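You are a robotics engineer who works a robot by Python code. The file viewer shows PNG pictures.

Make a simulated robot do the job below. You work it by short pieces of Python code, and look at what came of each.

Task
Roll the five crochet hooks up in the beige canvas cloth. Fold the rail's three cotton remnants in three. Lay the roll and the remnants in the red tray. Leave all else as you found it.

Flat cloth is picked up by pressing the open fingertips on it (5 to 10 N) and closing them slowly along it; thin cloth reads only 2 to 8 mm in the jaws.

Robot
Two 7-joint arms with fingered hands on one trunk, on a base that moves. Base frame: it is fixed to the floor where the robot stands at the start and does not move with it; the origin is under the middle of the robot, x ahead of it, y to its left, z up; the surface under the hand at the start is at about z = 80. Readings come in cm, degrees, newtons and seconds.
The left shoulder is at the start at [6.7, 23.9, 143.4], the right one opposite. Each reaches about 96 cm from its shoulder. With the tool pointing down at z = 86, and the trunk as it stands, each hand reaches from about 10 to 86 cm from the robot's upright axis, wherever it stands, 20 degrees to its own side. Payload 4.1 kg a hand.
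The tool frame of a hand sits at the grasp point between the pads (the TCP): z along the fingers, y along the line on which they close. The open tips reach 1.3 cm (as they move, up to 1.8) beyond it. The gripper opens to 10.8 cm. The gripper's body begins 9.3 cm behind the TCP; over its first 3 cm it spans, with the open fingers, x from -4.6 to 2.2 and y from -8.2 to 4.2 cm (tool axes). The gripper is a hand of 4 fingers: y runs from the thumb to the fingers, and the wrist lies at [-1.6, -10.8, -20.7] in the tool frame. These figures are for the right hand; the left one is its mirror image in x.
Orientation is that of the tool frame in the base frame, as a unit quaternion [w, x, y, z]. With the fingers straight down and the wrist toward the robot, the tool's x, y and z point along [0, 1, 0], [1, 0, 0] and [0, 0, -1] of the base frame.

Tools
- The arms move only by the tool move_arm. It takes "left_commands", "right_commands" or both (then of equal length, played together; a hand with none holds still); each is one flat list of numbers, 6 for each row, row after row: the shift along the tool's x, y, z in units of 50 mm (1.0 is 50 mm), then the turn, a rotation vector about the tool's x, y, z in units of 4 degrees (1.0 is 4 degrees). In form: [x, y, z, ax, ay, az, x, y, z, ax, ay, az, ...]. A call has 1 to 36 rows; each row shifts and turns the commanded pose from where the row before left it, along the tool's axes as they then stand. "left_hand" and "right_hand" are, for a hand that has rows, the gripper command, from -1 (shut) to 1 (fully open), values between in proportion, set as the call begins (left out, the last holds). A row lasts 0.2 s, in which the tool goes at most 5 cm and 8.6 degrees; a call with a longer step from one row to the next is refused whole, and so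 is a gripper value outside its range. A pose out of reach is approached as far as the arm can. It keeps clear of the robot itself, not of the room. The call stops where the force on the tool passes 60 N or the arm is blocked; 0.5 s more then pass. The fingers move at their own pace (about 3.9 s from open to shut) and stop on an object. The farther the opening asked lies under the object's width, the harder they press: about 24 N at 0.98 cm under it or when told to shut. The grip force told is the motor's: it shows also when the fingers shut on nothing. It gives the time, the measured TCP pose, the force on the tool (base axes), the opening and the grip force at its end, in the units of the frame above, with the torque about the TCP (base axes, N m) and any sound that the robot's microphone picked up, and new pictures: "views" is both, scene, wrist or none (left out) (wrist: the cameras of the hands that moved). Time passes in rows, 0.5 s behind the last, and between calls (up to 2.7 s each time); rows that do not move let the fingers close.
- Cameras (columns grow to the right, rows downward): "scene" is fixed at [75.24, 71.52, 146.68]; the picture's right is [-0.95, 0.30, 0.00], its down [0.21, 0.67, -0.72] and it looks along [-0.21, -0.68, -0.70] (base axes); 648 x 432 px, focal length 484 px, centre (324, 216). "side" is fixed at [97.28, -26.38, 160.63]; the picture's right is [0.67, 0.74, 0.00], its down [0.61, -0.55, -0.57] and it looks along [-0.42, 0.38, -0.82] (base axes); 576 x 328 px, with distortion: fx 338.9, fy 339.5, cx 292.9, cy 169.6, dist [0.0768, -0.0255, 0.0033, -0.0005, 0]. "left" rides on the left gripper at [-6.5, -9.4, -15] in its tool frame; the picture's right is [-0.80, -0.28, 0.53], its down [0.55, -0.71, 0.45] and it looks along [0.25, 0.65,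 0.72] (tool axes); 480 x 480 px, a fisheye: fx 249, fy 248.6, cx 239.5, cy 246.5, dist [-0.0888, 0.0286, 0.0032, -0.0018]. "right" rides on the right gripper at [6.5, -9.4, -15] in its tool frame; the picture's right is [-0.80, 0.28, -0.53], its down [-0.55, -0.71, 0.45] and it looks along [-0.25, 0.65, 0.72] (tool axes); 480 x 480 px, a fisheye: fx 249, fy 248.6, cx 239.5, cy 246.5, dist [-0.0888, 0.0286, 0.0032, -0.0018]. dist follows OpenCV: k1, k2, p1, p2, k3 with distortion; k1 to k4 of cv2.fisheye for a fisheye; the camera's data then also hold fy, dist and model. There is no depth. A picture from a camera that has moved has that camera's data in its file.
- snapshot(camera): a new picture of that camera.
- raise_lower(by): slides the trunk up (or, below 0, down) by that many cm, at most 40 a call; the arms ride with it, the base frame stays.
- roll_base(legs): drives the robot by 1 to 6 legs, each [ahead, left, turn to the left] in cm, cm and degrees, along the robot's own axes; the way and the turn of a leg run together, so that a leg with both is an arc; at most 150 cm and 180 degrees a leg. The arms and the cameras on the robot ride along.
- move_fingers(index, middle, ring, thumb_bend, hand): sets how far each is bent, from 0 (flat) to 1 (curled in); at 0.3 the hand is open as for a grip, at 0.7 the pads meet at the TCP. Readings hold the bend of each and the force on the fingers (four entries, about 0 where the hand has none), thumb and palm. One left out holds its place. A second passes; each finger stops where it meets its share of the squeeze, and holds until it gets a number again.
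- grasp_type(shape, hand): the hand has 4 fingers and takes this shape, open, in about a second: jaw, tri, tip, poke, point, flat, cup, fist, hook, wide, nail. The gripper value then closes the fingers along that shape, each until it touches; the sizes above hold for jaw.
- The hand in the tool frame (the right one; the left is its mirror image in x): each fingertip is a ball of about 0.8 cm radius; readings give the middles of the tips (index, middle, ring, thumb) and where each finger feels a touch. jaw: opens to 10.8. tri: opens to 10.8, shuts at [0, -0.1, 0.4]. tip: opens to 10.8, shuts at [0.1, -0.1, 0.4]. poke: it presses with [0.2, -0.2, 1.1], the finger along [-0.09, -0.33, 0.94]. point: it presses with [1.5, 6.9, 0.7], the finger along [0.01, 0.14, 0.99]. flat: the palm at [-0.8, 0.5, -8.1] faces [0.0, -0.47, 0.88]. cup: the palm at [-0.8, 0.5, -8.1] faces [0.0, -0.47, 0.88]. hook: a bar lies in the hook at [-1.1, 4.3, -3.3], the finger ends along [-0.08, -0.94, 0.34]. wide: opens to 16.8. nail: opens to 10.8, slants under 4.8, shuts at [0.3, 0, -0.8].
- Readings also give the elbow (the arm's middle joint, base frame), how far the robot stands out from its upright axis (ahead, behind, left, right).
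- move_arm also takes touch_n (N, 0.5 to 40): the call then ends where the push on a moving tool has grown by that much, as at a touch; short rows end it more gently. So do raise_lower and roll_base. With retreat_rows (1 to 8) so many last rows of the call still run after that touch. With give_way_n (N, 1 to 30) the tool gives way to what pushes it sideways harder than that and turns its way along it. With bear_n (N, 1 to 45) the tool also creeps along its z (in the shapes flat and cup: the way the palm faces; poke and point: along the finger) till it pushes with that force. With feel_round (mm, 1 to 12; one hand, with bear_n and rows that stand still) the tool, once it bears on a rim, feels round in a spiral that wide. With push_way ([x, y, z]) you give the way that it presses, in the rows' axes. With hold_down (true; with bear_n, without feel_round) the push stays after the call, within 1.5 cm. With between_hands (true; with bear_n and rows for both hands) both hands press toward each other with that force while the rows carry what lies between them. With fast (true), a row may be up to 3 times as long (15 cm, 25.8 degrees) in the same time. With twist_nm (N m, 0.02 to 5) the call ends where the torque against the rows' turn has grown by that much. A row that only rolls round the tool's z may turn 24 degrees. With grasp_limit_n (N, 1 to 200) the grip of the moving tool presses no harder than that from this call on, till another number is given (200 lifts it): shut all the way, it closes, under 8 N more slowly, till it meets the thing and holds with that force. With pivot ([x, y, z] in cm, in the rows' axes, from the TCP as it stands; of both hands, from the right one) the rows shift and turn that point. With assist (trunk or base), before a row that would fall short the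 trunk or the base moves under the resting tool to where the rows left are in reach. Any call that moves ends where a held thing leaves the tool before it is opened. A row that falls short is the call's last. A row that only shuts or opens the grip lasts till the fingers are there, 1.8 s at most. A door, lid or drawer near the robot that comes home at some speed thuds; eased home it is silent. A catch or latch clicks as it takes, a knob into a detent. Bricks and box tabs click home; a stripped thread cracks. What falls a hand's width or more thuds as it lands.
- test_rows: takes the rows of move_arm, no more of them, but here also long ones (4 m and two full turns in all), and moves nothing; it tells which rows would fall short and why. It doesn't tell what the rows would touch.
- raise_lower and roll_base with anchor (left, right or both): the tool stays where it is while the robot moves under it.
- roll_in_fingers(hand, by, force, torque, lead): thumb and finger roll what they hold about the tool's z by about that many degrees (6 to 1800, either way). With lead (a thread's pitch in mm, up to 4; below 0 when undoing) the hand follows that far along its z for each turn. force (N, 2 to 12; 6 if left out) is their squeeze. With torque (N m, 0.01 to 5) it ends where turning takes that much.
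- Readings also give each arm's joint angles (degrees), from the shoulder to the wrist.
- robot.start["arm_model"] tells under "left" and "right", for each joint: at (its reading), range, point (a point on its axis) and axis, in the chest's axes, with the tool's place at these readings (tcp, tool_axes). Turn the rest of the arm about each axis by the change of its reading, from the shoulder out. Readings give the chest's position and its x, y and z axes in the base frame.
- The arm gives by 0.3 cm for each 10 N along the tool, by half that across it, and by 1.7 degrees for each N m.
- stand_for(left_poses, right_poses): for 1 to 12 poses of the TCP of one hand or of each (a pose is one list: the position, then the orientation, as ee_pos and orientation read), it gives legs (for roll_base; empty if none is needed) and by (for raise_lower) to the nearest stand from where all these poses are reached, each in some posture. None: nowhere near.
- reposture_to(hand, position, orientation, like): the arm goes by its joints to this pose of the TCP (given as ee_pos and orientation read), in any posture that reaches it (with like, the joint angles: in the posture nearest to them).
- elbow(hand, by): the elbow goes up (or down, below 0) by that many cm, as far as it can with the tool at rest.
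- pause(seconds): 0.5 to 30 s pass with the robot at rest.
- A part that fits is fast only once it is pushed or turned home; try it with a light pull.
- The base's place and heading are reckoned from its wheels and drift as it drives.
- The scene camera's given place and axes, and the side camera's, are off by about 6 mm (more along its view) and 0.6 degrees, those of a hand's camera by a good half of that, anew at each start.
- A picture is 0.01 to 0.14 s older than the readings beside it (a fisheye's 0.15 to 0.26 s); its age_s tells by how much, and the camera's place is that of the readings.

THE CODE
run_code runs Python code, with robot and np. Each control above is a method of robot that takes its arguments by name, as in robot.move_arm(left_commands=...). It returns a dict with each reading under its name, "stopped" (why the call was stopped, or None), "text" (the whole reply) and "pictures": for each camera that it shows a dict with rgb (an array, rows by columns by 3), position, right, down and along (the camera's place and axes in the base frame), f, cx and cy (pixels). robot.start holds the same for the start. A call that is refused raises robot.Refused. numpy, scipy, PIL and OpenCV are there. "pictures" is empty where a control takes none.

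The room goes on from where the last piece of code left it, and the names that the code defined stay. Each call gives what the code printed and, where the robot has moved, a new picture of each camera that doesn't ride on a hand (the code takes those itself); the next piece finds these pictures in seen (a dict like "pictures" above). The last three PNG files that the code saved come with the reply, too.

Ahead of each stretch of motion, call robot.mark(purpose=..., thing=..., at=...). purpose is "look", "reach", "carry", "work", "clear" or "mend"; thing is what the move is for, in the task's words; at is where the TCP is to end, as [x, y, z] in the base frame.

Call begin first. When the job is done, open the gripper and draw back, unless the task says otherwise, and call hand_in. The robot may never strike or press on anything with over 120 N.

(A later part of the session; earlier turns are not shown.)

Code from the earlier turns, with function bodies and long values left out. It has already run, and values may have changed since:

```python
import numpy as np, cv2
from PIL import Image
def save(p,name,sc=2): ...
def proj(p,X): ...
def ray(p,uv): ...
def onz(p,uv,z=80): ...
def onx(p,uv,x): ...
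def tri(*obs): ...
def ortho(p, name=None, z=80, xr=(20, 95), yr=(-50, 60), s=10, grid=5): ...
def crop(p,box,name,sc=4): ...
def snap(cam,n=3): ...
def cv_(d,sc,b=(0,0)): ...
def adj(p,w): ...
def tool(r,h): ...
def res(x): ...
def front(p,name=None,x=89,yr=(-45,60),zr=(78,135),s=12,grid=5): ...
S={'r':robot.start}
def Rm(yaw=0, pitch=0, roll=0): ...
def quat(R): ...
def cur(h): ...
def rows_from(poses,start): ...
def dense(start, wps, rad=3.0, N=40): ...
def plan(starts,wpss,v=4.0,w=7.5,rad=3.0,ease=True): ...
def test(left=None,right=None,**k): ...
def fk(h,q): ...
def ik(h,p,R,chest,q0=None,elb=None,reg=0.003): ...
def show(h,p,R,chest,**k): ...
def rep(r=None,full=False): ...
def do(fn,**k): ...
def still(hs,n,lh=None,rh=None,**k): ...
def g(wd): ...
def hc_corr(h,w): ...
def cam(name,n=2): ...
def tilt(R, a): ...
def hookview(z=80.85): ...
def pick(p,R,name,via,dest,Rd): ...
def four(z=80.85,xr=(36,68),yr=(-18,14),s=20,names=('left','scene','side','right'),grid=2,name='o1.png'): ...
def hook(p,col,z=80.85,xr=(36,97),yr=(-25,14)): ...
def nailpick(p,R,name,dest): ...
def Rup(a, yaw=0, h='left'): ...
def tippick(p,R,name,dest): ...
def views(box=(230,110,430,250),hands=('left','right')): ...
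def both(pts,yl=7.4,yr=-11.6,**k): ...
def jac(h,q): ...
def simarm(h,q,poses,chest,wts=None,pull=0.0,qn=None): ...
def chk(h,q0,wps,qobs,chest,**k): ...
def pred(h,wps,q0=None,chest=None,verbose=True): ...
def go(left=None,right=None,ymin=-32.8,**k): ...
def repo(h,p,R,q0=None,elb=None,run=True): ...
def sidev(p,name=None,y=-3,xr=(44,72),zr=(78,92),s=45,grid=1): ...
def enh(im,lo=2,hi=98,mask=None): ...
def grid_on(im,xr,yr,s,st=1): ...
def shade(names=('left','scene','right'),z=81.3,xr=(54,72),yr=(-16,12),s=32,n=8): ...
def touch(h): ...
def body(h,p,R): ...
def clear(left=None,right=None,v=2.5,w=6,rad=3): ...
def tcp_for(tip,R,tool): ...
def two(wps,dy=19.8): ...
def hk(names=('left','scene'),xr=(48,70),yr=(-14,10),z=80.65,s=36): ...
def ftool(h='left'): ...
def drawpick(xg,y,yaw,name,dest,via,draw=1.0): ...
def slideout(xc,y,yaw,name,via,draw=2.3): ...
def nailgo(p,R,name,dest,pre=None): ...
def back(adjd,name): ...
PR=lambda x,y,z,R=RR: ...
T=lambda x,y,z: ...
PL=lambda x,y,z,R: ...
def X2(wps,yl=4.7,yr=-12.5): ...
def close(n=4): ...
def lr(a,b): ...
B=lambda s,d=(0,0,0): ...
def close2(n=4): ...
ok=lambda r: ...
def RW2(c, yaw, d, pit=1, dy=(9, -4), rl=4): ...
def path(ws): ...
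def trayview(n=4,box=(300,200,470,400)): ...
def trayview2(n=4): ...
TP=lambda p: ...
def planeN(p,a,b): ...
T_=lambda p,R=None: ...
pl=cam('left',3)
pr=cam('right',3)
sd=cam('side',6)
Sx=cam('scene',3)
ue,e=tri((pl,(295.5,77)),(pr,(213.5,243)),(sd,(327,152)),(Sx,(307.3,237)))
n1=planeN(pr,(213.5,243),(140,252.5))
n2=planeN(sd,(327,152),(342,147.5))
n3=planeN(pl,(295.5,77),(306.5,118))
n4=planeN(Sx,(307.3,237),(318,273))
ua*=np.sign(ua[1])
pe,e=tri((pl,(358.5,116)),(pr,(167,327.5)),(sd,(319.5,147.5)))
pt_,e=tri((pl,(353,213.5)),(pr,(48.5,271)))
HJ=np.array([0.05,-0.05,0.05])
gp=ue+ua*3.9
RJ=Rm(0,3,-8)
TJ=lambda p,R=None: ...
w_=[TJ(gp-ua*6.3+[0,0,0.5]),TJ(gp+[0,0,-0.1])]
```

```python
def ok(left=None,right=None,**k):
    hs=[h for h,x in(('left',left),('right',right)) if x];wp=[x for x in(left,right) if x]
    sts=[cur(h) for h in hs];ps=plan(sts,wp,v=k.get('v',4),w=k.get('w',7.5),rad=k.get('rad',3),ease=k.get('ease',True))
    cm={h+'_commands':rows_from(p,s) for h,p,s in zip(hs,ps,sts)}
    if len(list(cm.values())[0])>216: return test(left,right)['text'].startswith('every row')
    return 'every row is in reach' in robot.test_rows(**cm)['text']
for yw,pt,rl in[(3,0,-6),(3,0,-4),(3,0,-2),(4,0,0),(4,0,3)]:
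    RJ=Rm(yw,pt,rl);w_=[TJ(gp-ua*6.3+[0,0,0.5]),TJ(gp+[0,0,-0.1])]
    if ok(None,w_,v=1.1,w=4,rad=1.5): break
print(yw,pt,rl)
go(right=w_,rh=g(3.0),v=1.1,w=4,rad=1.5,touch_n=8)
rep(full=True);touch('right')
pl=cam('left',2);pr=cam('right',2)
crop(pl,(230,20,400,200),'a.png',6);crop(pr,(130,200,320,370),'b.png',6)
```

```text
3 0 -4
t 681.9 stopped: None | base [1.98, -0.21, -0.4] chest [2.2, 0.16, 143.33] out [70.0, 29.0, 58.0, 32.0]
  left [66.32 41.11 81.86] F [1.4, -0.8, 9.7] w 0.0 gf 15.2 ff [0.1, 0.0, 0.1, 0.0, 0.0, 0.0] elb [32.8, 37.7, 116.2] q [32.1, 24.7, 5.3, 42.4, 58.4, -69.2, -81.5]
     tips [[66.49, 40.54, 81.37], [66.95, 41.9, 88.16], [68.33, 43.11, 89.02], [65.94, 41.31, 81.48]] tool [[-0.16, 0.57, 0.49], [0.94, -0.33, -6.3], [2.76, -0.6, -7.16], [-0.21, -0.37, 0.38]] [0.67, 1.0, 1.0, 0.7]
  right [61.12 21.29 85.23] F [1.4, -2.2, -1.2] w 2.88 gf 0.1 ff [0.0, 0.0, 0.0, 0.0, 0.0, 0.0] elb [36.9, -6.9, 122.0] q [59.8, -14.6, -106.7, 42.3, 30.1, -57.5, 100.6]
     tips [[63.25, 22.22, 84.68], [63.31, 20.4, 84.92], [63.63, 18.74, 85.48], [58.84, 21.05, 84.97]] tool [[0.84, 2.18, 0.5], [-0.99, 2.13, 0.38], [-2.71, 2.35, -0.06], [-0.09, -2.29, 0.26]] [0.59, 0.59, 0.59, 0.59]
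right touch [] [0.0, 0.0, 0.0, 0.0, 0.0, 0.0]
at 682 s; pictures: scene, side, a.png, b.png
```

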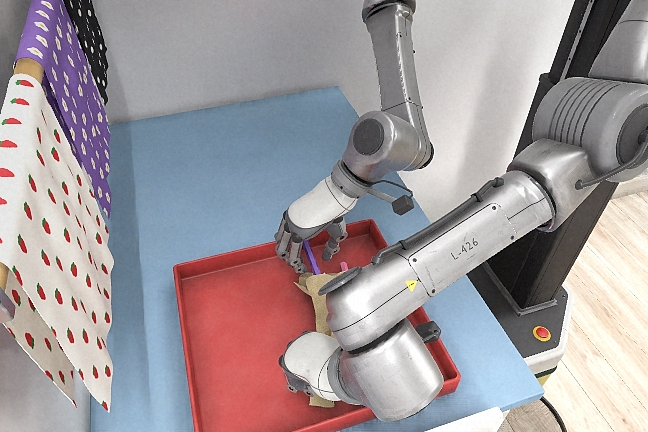

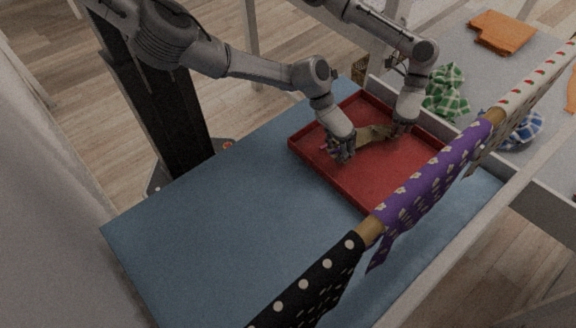

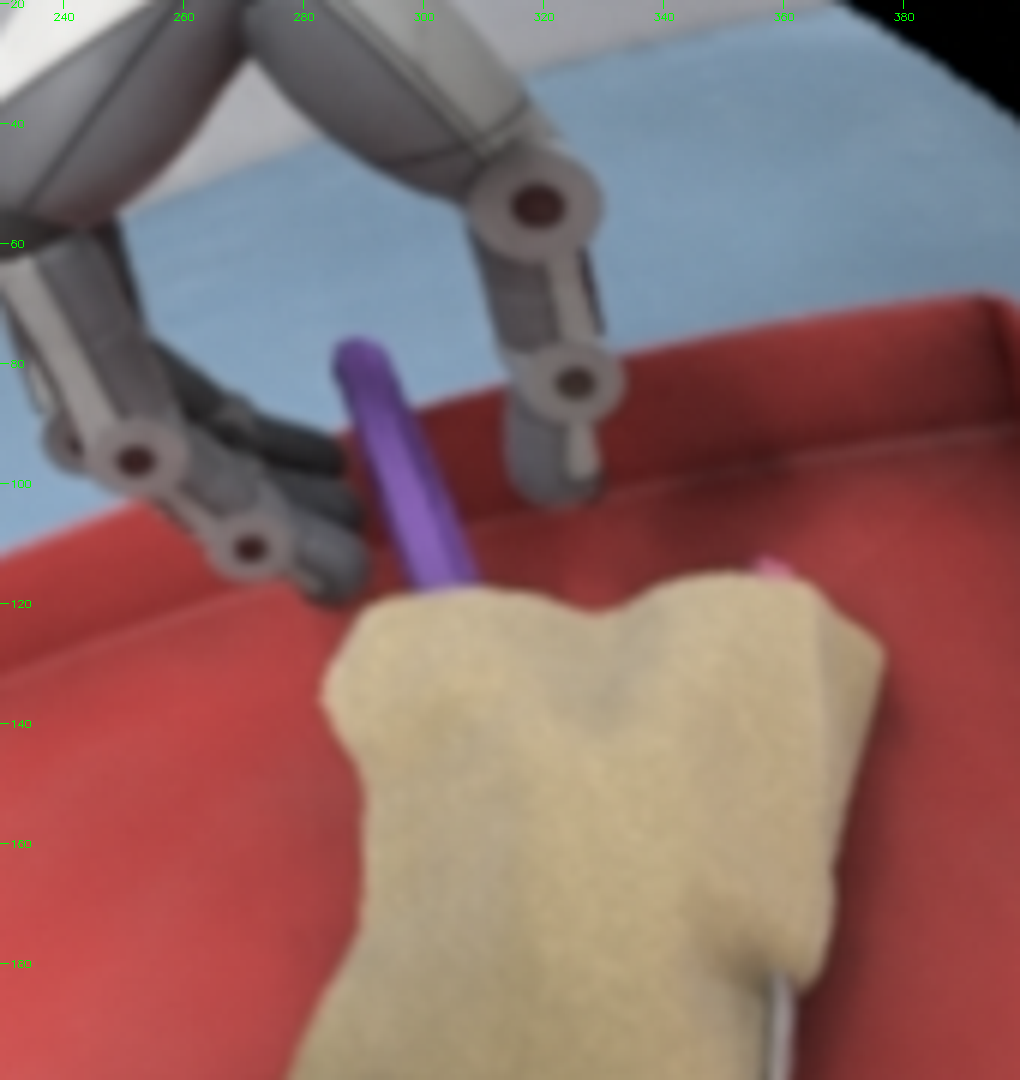

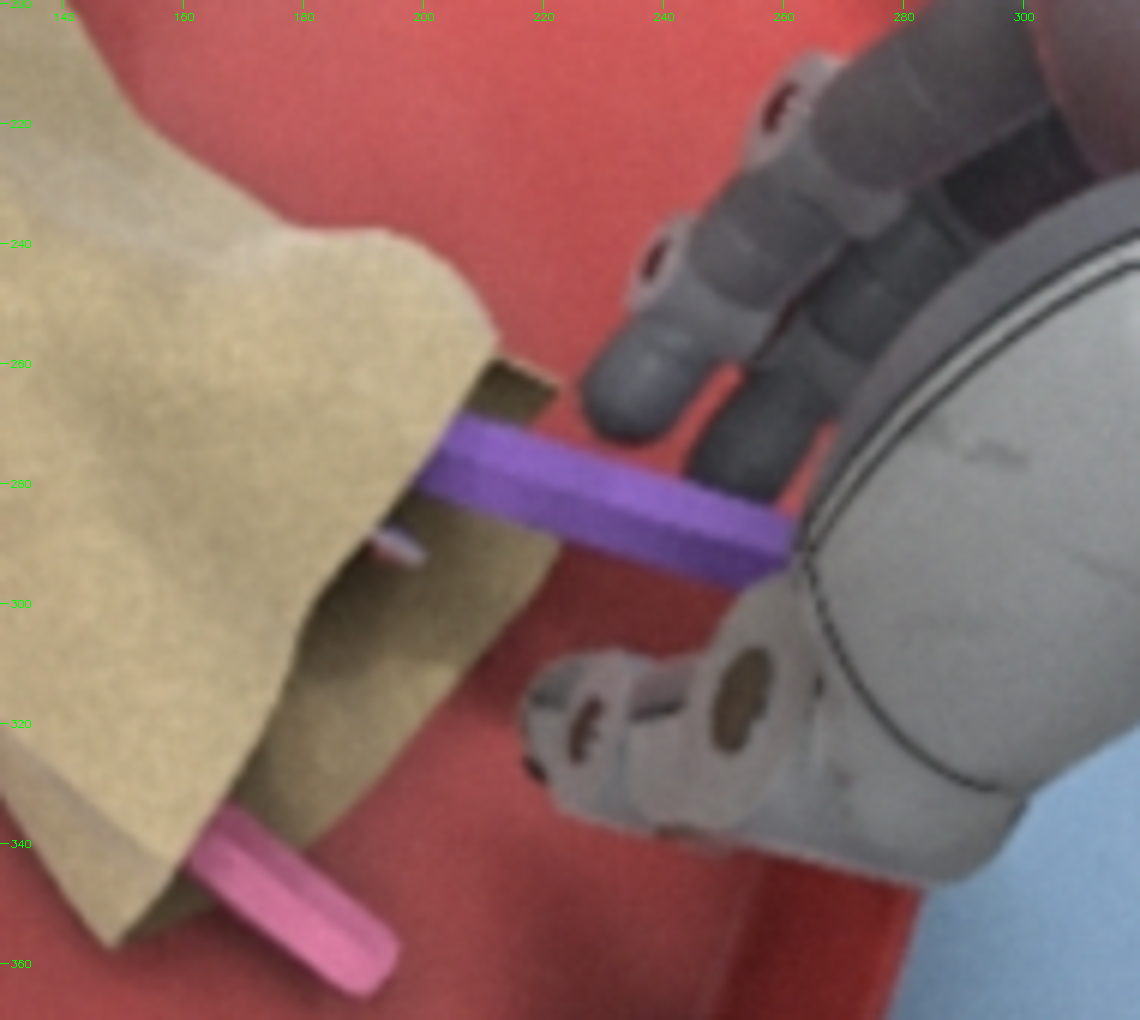

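```python
def line2(obs):
    # each obs: (pic,uv1,uv2) -> plane ; returns point,dir
    N=np.array([planeN(p,a,b) for p,a,b in obs]);d=np.array([n@p['position'] for n,(p,a,b) in zip(N,obs)])
    u=np.linalg.svd(N)[2][-1];x=np.linalg.lstsq(np.vstack([N,u]),np.r_[d,u@np.array([60,20,82.])],rcond=None)[0]
    return x,u
x0,u0=line2([(pl,(289,79),(304,117)),(pr,(203,274.5),(258,291))]);u0*=np.sign(u0[1]);print(x0,u0)
p,R=cur('right')
for yy in(22.2,21.1,20.3,18.7):
    q=x0+u0*(yy-x0[1])/u0[1];print(q.round(2),R.inv().apply(q-p).round(2))
```

```text
[61.43138618 21.93803473 85.17461107] [-0.09163115  0.86777205 -0.48844182]
[61.4  22.2  85.03] [0.9  0.34 0.14]
[61.52 21.1  85.65] [-0.24  0.39 -0.4 ]
[61.6 20.3 86.1] [-1.07  0.43 -0.79]
[61.77 18.7  87.  ] [-2.74  0.5  -1.58]
at 682 s; pictures: none, as the robot has not moved
```

```python
go(right=[(p+np.array([0.4,0.1,0.2]),R)],v=0.25,ease=False,rh=-1,grasp_limit_n=18,hold=4)
rep(full=True);touch('right');print(S['r']['right_touch'])
pl=cam('left',1);pr=cam('right',1)
crop(pl,(230,20,400,200),'a.png',5);crop(pr,(130,200,320,370),'b.png',5)
```

```text
> right_touch: [[0.99, 0.66, -1.43], -, -, -]
t 683.6 stopped: None | base [1.98, -0.21, -0.4] chest [2.21, 0.14, 143.33] out [70.0, 29.0, 58.0, 32.0]
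  left [66.33 41.11 81.86] F [1.3, -0.6, 9.8] w 0.0 gf 15.0 ff [0.0, 0.0, 0.0, 0.0, 0.1, 0.0] elb [32.8, 37.7, 116.2] q [32.1, 24.7, 5.3, 42.4, 58.4, -69.2, -81.5]
     tips [[66.5, 40.54, 81.37], [66.96, 41.9, 88.16], [68.34, 43.11, 89.02], [65.95, 41.31, 81.48]] tool [[-0.16, 0.57, 0.49], [0.94, -0.33, -6.3], [2.76, -0.6, -7.16], [-0.21, -0.37, 0.38]] [0.67, 1.0, 1.0, 0.7]
  right [61.46 21.37 85.39] F [-1.4, -2.2, -1.5] w 0.31 gf 8.4 ff [0.4, 0.1, 0.0, 0.0, 0.0, 0.0] elb [36.8, -6.7, 122.1] q [60.0, -14.9, -106.6, 41.4, 30.5, -57.1, 100.0]
     tips [[61.8, 22.2, 84.92], [61.9, 20.4, 85.33], [61.82, 18.73, 85.48], [61.12, 21.56, 85.27]] tool [[0.84, 0.39, 0.42], [-0.99, 0.38, 0.13], [-2.66, 0.2, 0.09], [0.22, -0.33, 0.1]] [0.71, 0.72, 0.71, 0.68]
right touch [('idx', [62.05, 22.49, 86.75])] [0.4, 0.1, 0.0, 0.0, 0.0, 0.0]
[[0.99, 0.66, -1.43], None, None, None]
at 684 s; pictures: scene, side, a.png, b.png
```

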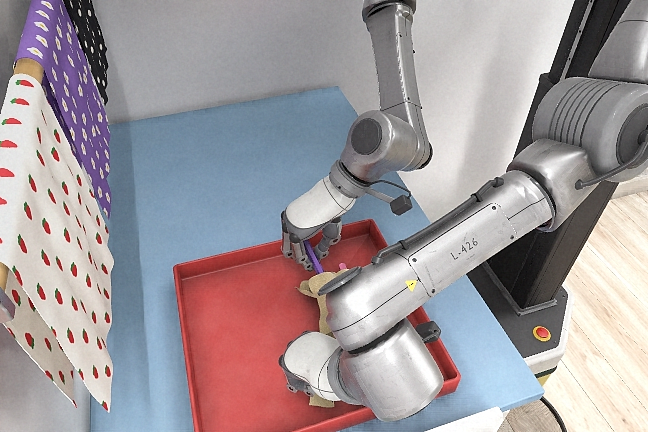

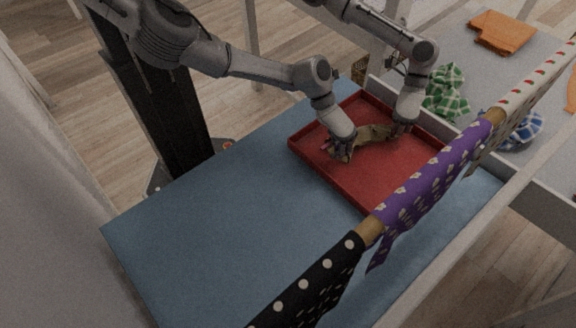

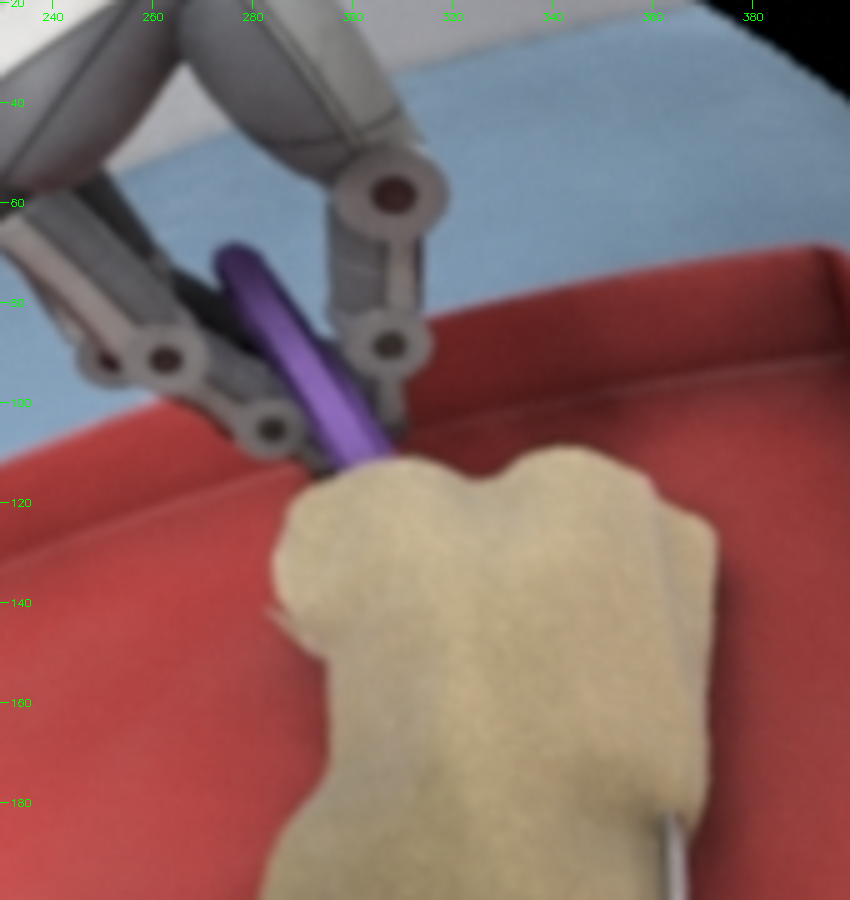

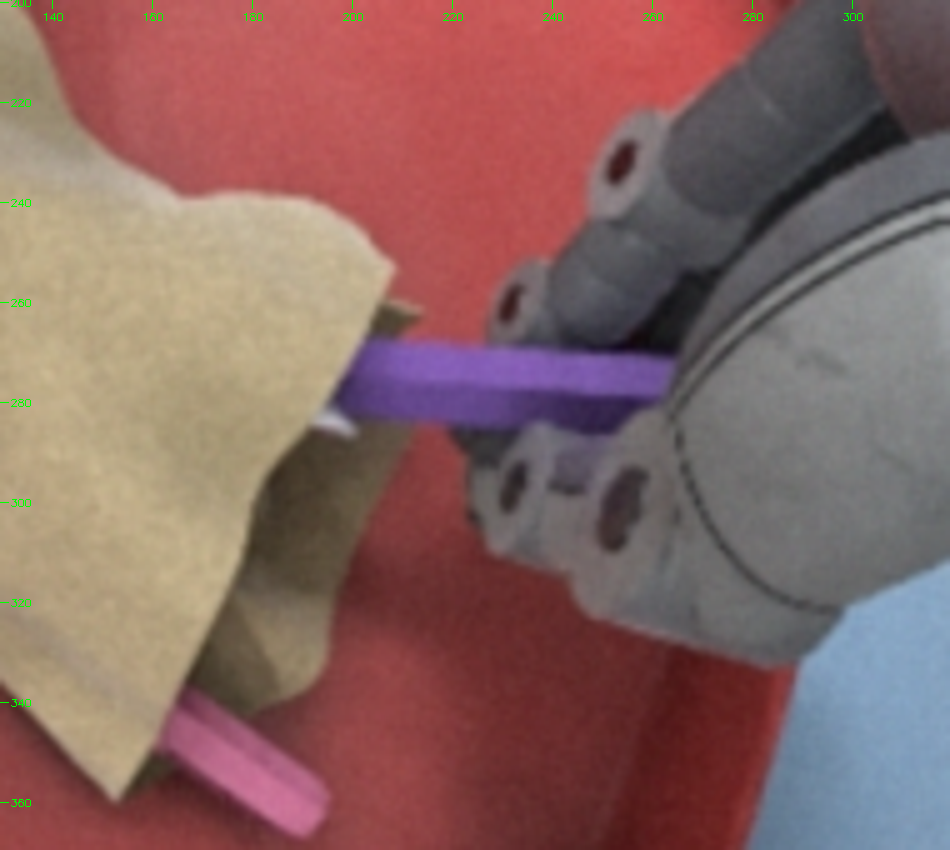

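```python
gp=x0+u0*(20.0-x0[1])/u0[1]
for yw,pt,rl in[(5,0,-18),(5,0,-15),(5,0,-12),(5,0,-9),(5,0,-6)]:
    RJ=Rm(yw,pt,rl);w_=[TJ(gp+[0,0,0.3])]
    if ok(None,w_,v=0.4,w=2.5): break
print(rl,gp)
robot.mark(purpose='mend',thing='purple crochet hook',at=[float(v) for v in gp])
still(['right'],1,rh=g(2.8))
go(right=w_,v=0.4,w=2.5,hold=2)
rep(full=True);touch('right')
pl=cam('left',2);pr=cam('right',2)
crop(pl,(230,20,400,200),'a.png',6);crop(pr,(130,200,320,370),'b.png',6)
```

```text
-9 [61.63603018 20.         86.26547038]
t 687.5 stopped: None | base [1.98, -0.21, -0.4] chest [2.21, 0.14, 143.33] out [70.0, 29.0, 58.0, 32.0]
  left [66.33 41.11 81.86] F [1.3, -0.6, 10.0] w 0.0 gf 14.9 ff [0.0, 0.1, 0.0, 0.0, 0.1, 0.0] elb [32.8, 37.7, 116.1] q [32.1, 24.7, 5.3, 42.4, 58.4, -69.2, -81.5]
     tips [[66.5, 40.54, 81.37], [66.96, 41.9, 88.16], [68.34, 43.11, 89.02], [65.95, 41.31, 81.48]] tool [[-0.16, 0.57, 0.49], [0.94, -0.33, -6.3], [2.76, -0.6, -7.16], [-0.21, -0.37, 0.38]] [0.67, 1.0, 1.0, 0.7]
  right [61.74 20.02 86.64] F [1.2, 0.1, -1.1] w 2.75 gf 0.0 ff [0.2, 0.0, 0.0, 0.0, 0.1, 0.0] elb [37.8, -7.1, 122.9] q [61.7, -13.7, -106.0, 44.7, 31.6, -61.9, 96.5]
     tips [[63.84, 21.01, 86.12], [63.97, 19.12, 86.38], [64.14, 17.52, 87.02], [59.42, 19.73, 86.35]] tool [[0.89, 2.17, 0.39], [-1.02, 2.15, 0.42], [-2.71, 2.2, 0.03], [-0.06, -2.34, 0.3]] [0.59, 0.59, 0.6, 0.6]
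right touch [] [0.2, 0.0, 0.0, 0.0, 0.1, 0.0]
at 688 s; pictures: scene, side, a.png, b.png
```

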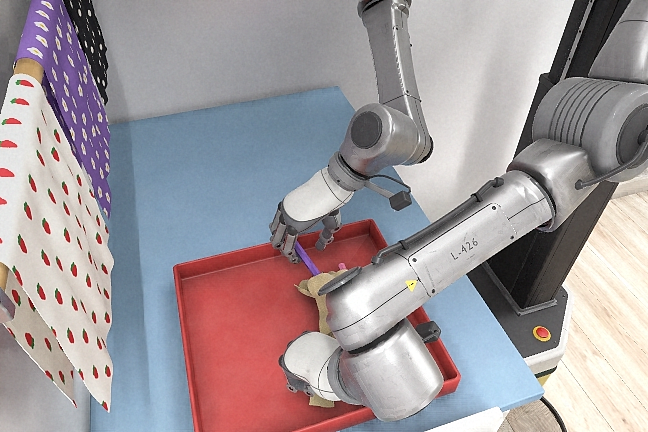

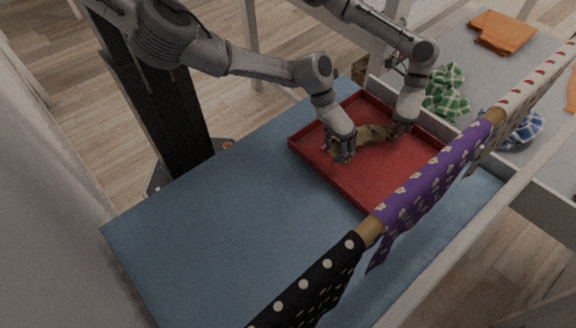

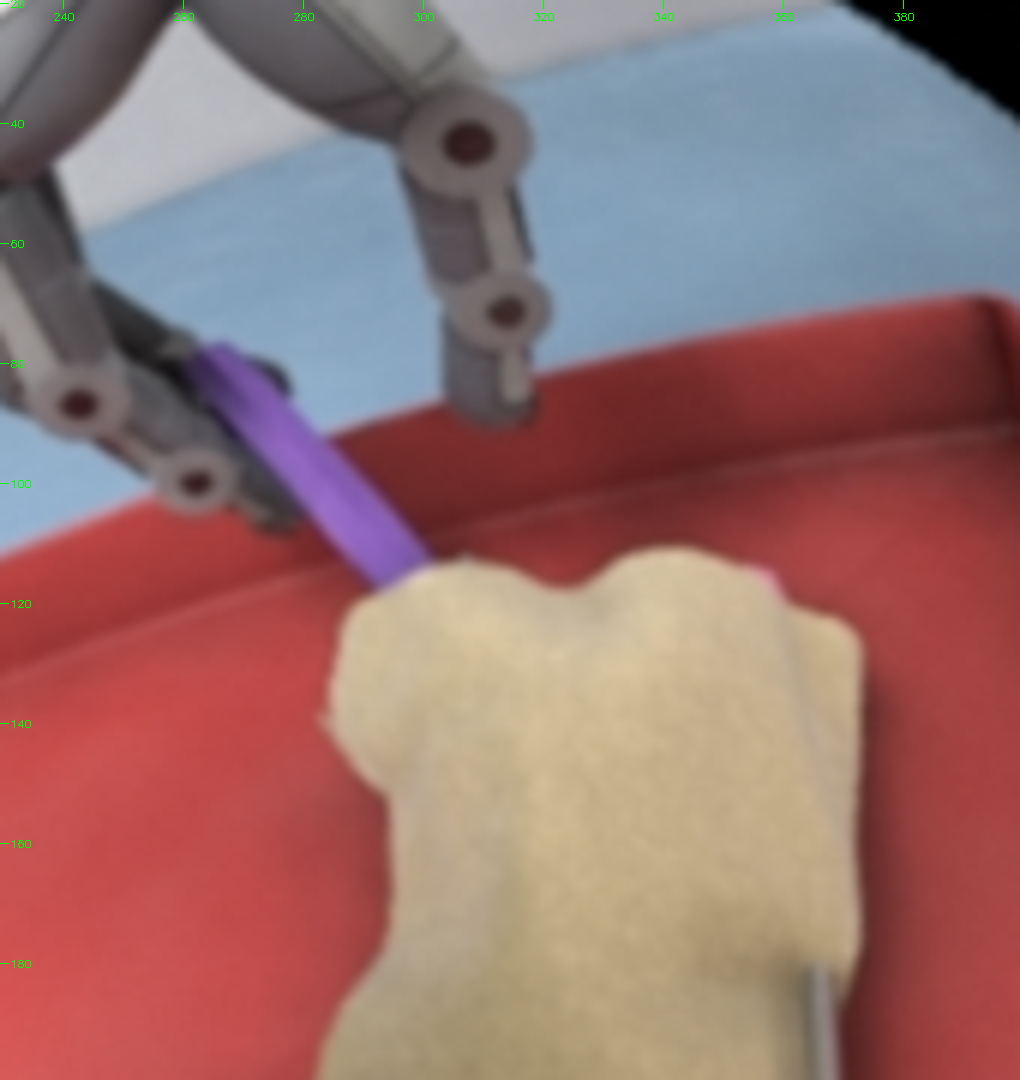

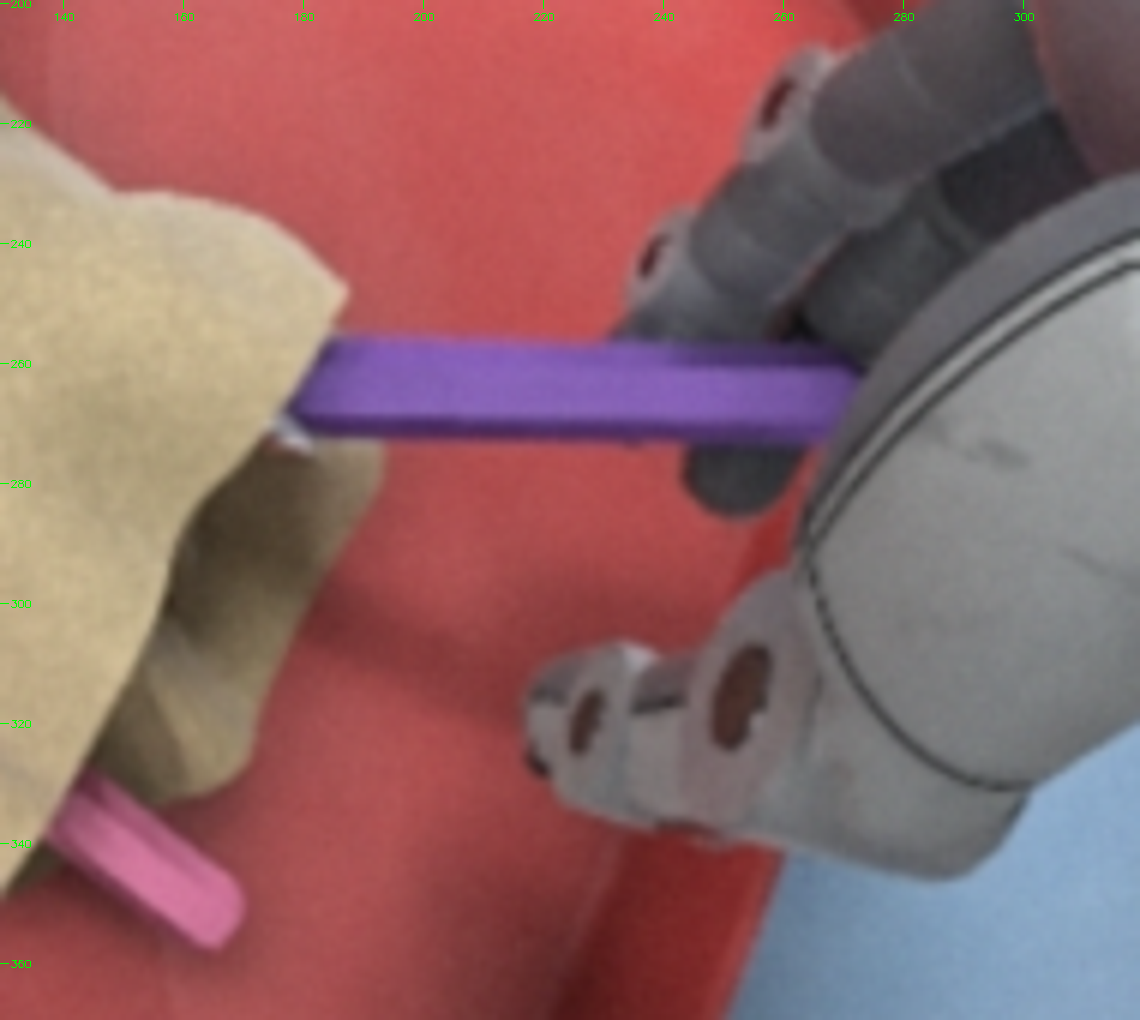

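```python
pl=cam('left',2);pr=cam('right',2);Sx=cam('scene',2)
crop(pl,(230,20,400,200),'a.png',6);crop(pr,(130,200,320,370),'b.png',6);crop(Sx,(270,210,360,300),'c.png',9)
x0,u0=line2([(pl,(264,80),(297,115)),(pr,(183,263.5),(268,267))]);u0*=np.sign(u0[1]);print(x0,u0)
p,R=cur('right')
for yy in(23,22,21,20,19,18):
    q=x0+u0*(yy-x0[1])/u0[1];print(q.round(2),R.inv().apply(q-p).round(2))
```

```text
[61.98406996 23.44681737 85.42194206] [-0.40438776  0.75099762 -0.52198957]
[62.22 23.   85.73] [3.04 0.71 0.45]
[62.76 22.   86.43] [ 1.9   1.17 -0.07]
[63.3  21.   87.12] [ 0.77  1.63 -0.6 ]
[63.84 20.   87.82] [-0.36  2.09 -1.13]
[64.38 19.   88.51] [-1.49  2.55 -1.66]
[64.92 18.   89.21] [-2.62  3.01 -2.19]
at 688 s; pictures: a.png, b.png, c.png
```

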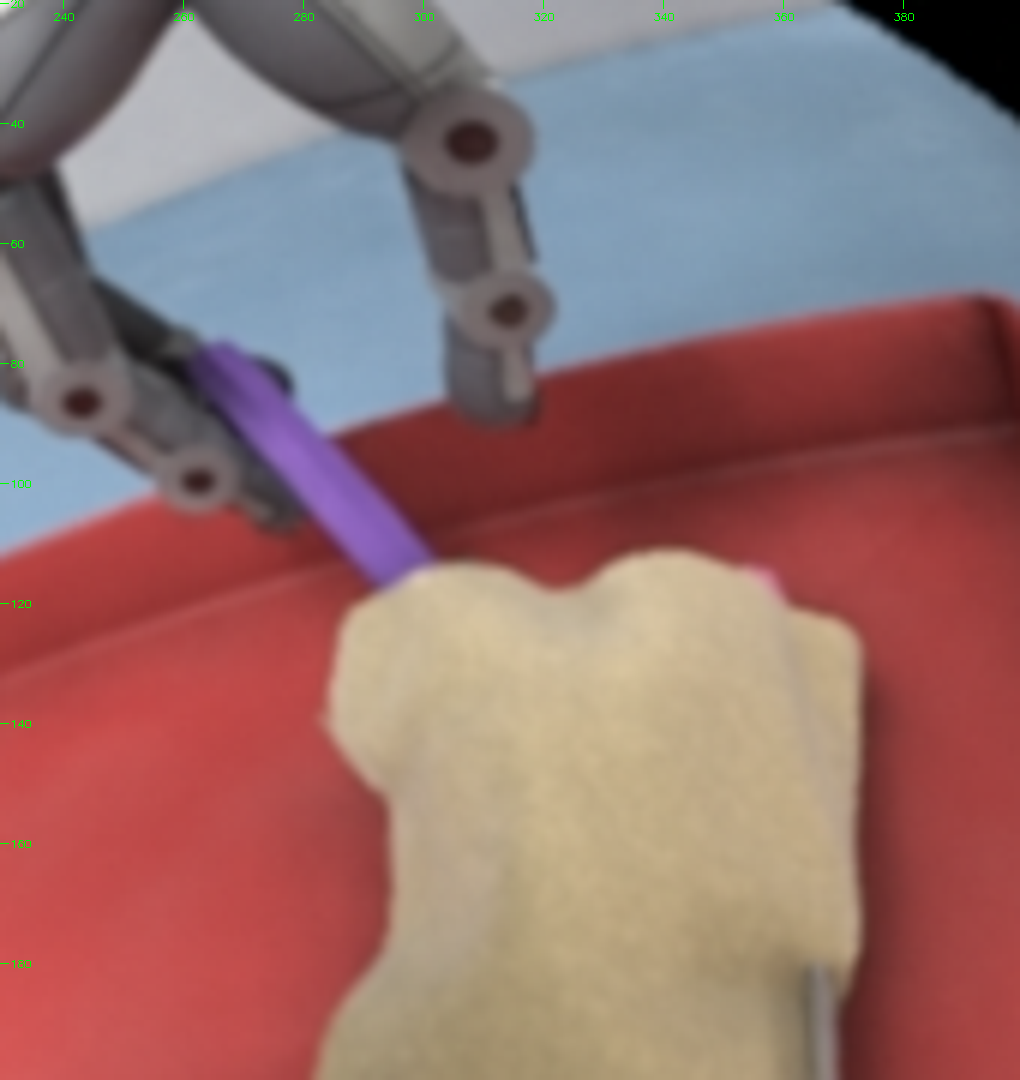

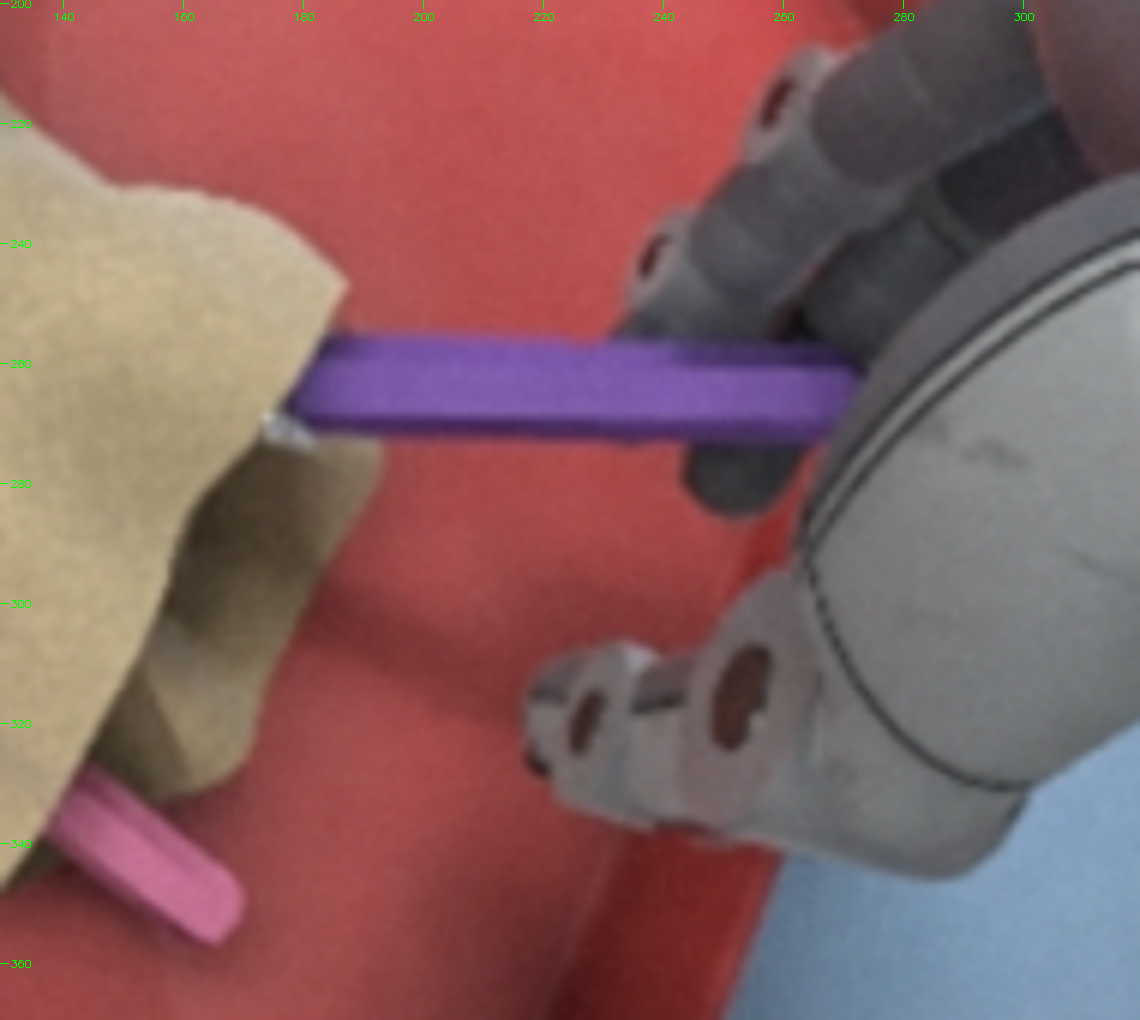

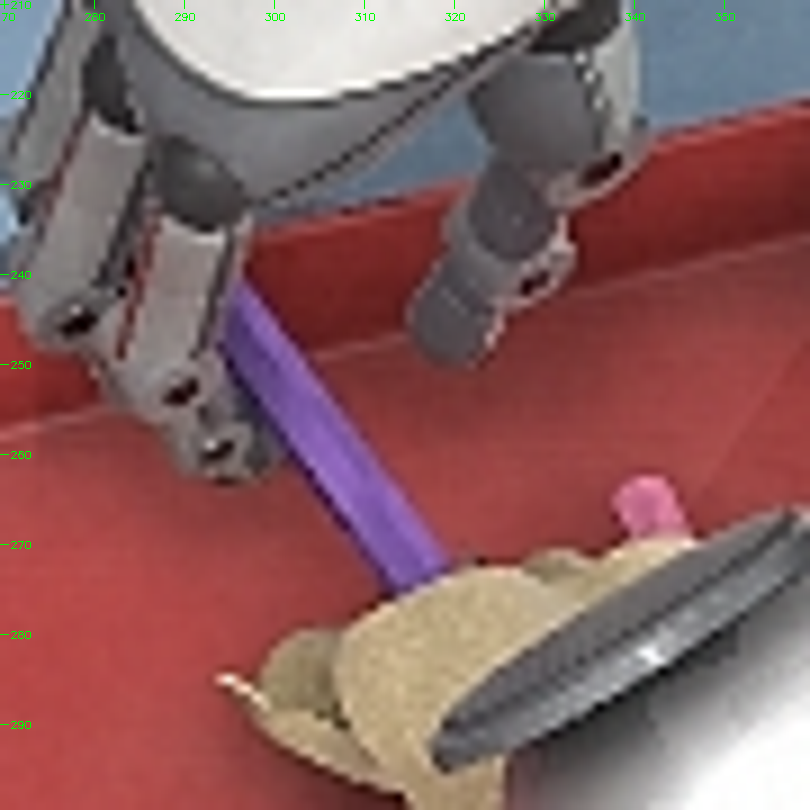

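```python
pl=cam('left',3);pr=cam('right',3);sd=cam('side',6);Sx=cam('scene',3)
crop(pl,(220,150,400,350),'a.png',5);crop(pr,(10,130,200,330),'b.png',5)
q=dict(sd);q['rgb']=np.clip((sd['rgb']/255.)**0.7*330,0,255).astype(np.uint8);crop(q,(335,105,415,165),'c.png',13)
```

```text
at 688 s; pictures: a.png, b.png, c.png
```

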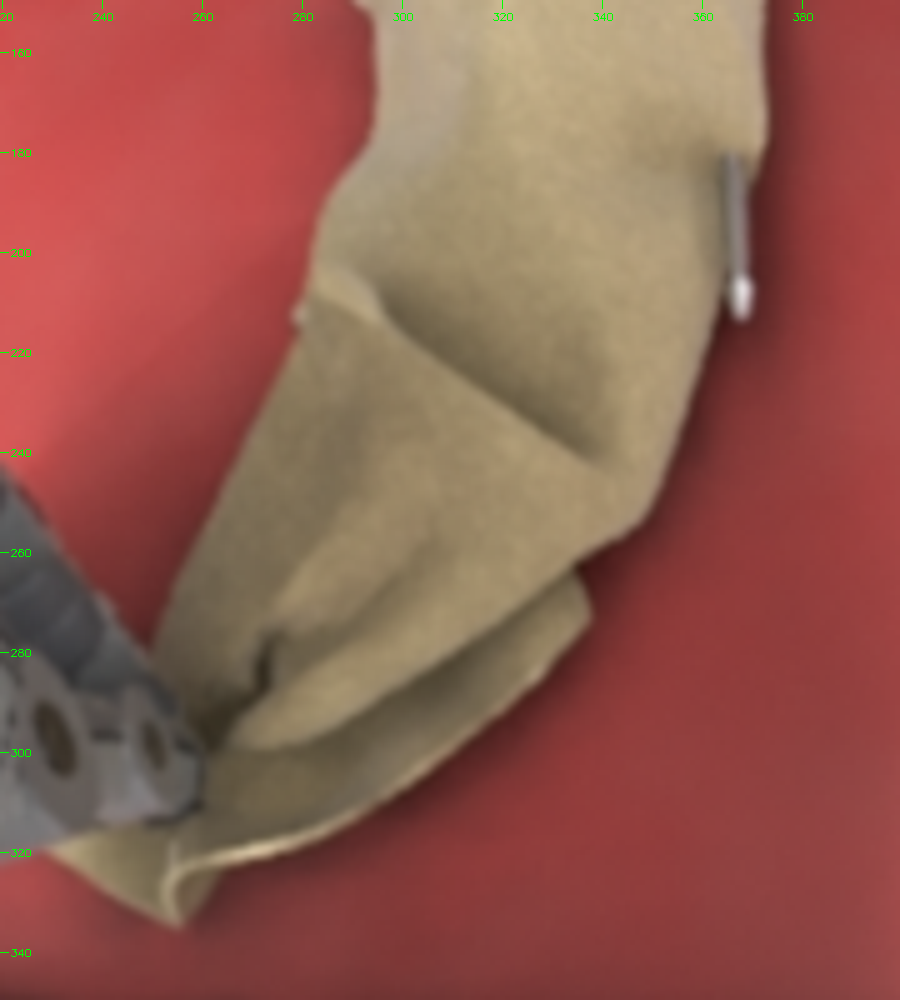

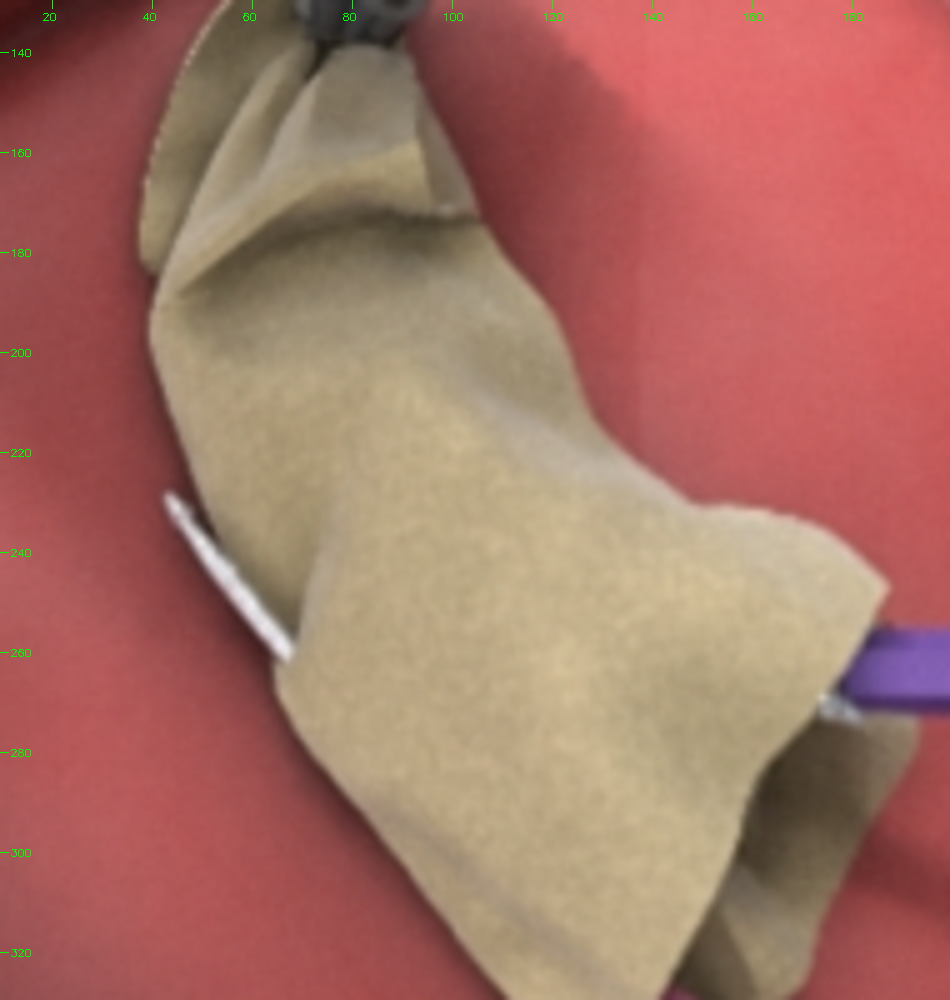

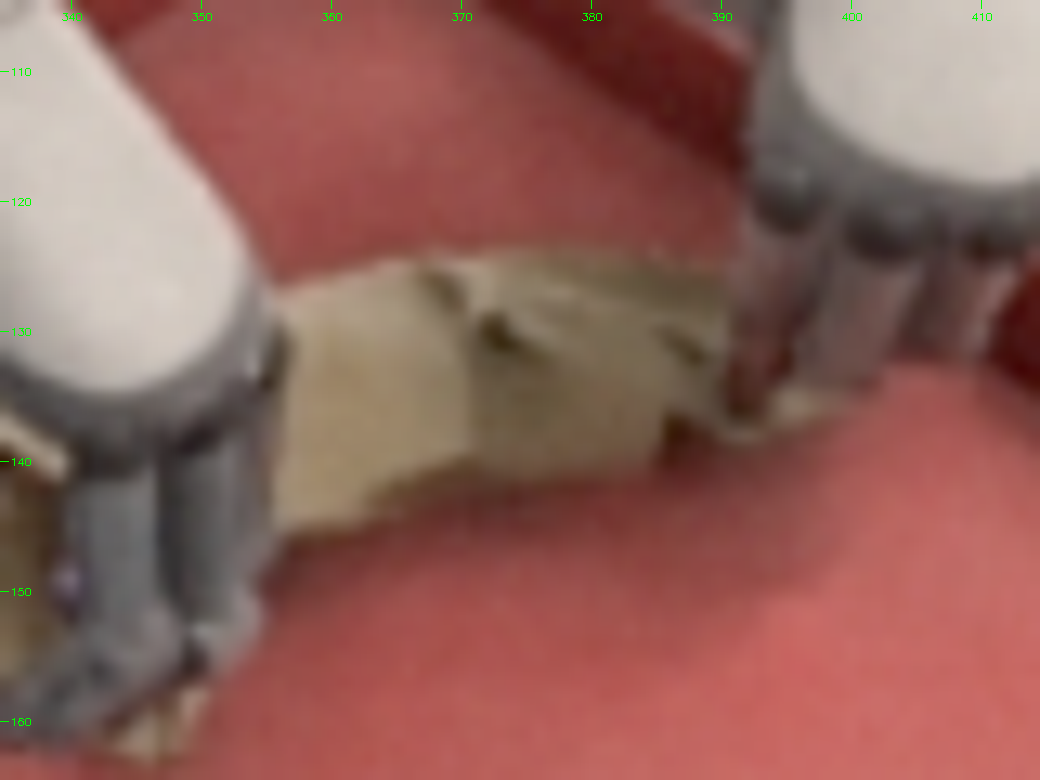

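```python
print(tri((pl,(283,204)),(pr,(93,158))),tri((pl,(348,252)),(pr,(40,194))),tri((pl,(338,272)),(pr,(38,183))),tri((pl,(279,212)),(pr,(104,172))))
print('pink tip',tri((pl,(367.5,213)),(pr,(43,228))),'hole',tri((pl,(366,180)),(pr,(68,261))))
print('3rd tip',tri((pr,(181,273)),(Sx,(320.5,272))))
a=ortho(pl,None,z=81.5,xr=(52,72),yr=(22,46),s=30,grid=2);b=ortho(pr,None,z=81.5,xr=(52,72),yr=(22,46),s=30,grid=2)
Image.fromarray(np.hstack([a,b])).save('a.png')
```

```text
(array([62.37, 35.33, 85.13]), [0.01, 0.01]) (array([58.49, 37.55, 81.34]), [0.01, 0.01]) (array([59.25, 38.88, 80.86]), [0.08, 0.08]) (array([63.66, 34.47, 83.16]), [0.05, 0.05])
pink tip (array([56.68, 34.72, 81.83]), [0.05, 0.05]) hole (array([56.43, 31.32, 81.73]), [0.04, 0.04])
3rd tip (array([60.67, 24.1 , 84.96]), [0.06, 0.06])
at 688 s; pictures: a.png
```

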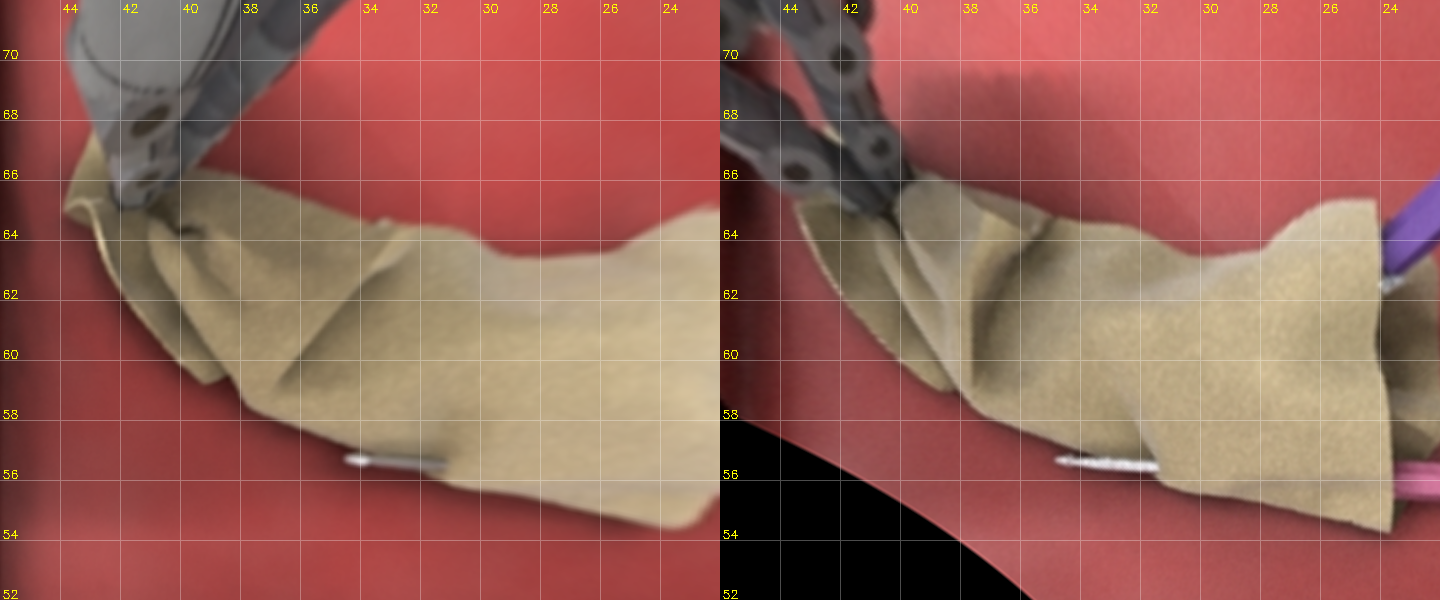

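```python
RL=Rm(-25,5,0);RR=Rm(0,0,0)
robot.mark(purpose='mend',thing='beige canvas cloth',at=[63.8,40.5,81.9])
pL=cur('left')[0]
go(left=[(pL+[0,0,2.0],cur('left')[1]),([64.2,40.5,87.5],RL)],right=[([64.6,17.5,86.3],cur('right')[1]),([62,8,92],RR)],v=1.3,w=4,rad=1.5)
do('grasp_type',shape='jaw',hand='left')
go(left=[([63.9,40.6,85.6],RL)],lh=g(4.4),v=0.2,ease=False)
rep(full=True)
pl,pr,sd,Sx=trayview2(2)
```

```text
t 694.4 stopped: None | base [1.98, -0.21, -0.4] chest [2.31, 0.1, 143.47] out [69.0, 29.0, 53.0, 32.0]
  left [63.88 40.53 85.64] F [1.2, 0.5, 0.2] w 4.36 gf 0.1 ff [0.1, 0.0, 0.0, 0.1, 0.1, 0.0] elb [21.4, 33.9, 108.5] q [13.6, 15.1, 13.9, 78.8, 38.6, -62.2, -42.5]
     tips [[66.17, 38.61, 85.51], [67.07, 40.2, 85.55], [67.87, 41.72, 85.81], [61.2, 42.0, 85.06]] tool [[-0.78, 2.86, 0.38], [1.04, 3.01, 0.35], [2.76, 3.12, 0.1], [0.21, -3.09, 0.31]] [0.54, 0.54, 0.53, 0.54]
  right [61.97  7.96 92.04] F [-0.2, 0.7, -1.4] w 2.75 gf 0.1 ff [0.0, 0.0, 0.1, 0.0, 0.0, 0.0] elb [44.2, -24.5, 125.9] q [62.6, 14.5, -100.5, 84.4, 22.3, -69.7, 108.8]
     tips [[64.13, 8.86, 91.64], [64.13, 6.95, 91.63], [64.19, 5.26, 92.03], [59.63, 7.88, 91.74]] tool [[0.89, 2.17, 0.39], [-1.02, 2.15, 0.42], [-2.71, 2.2, 0.03], [-0.06, -2.34, 0.3]] [0.6, 0.6, 0.6, 0.6]
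at 694 s; pictures: scene, side, l.png, c2.png, c1.png
```

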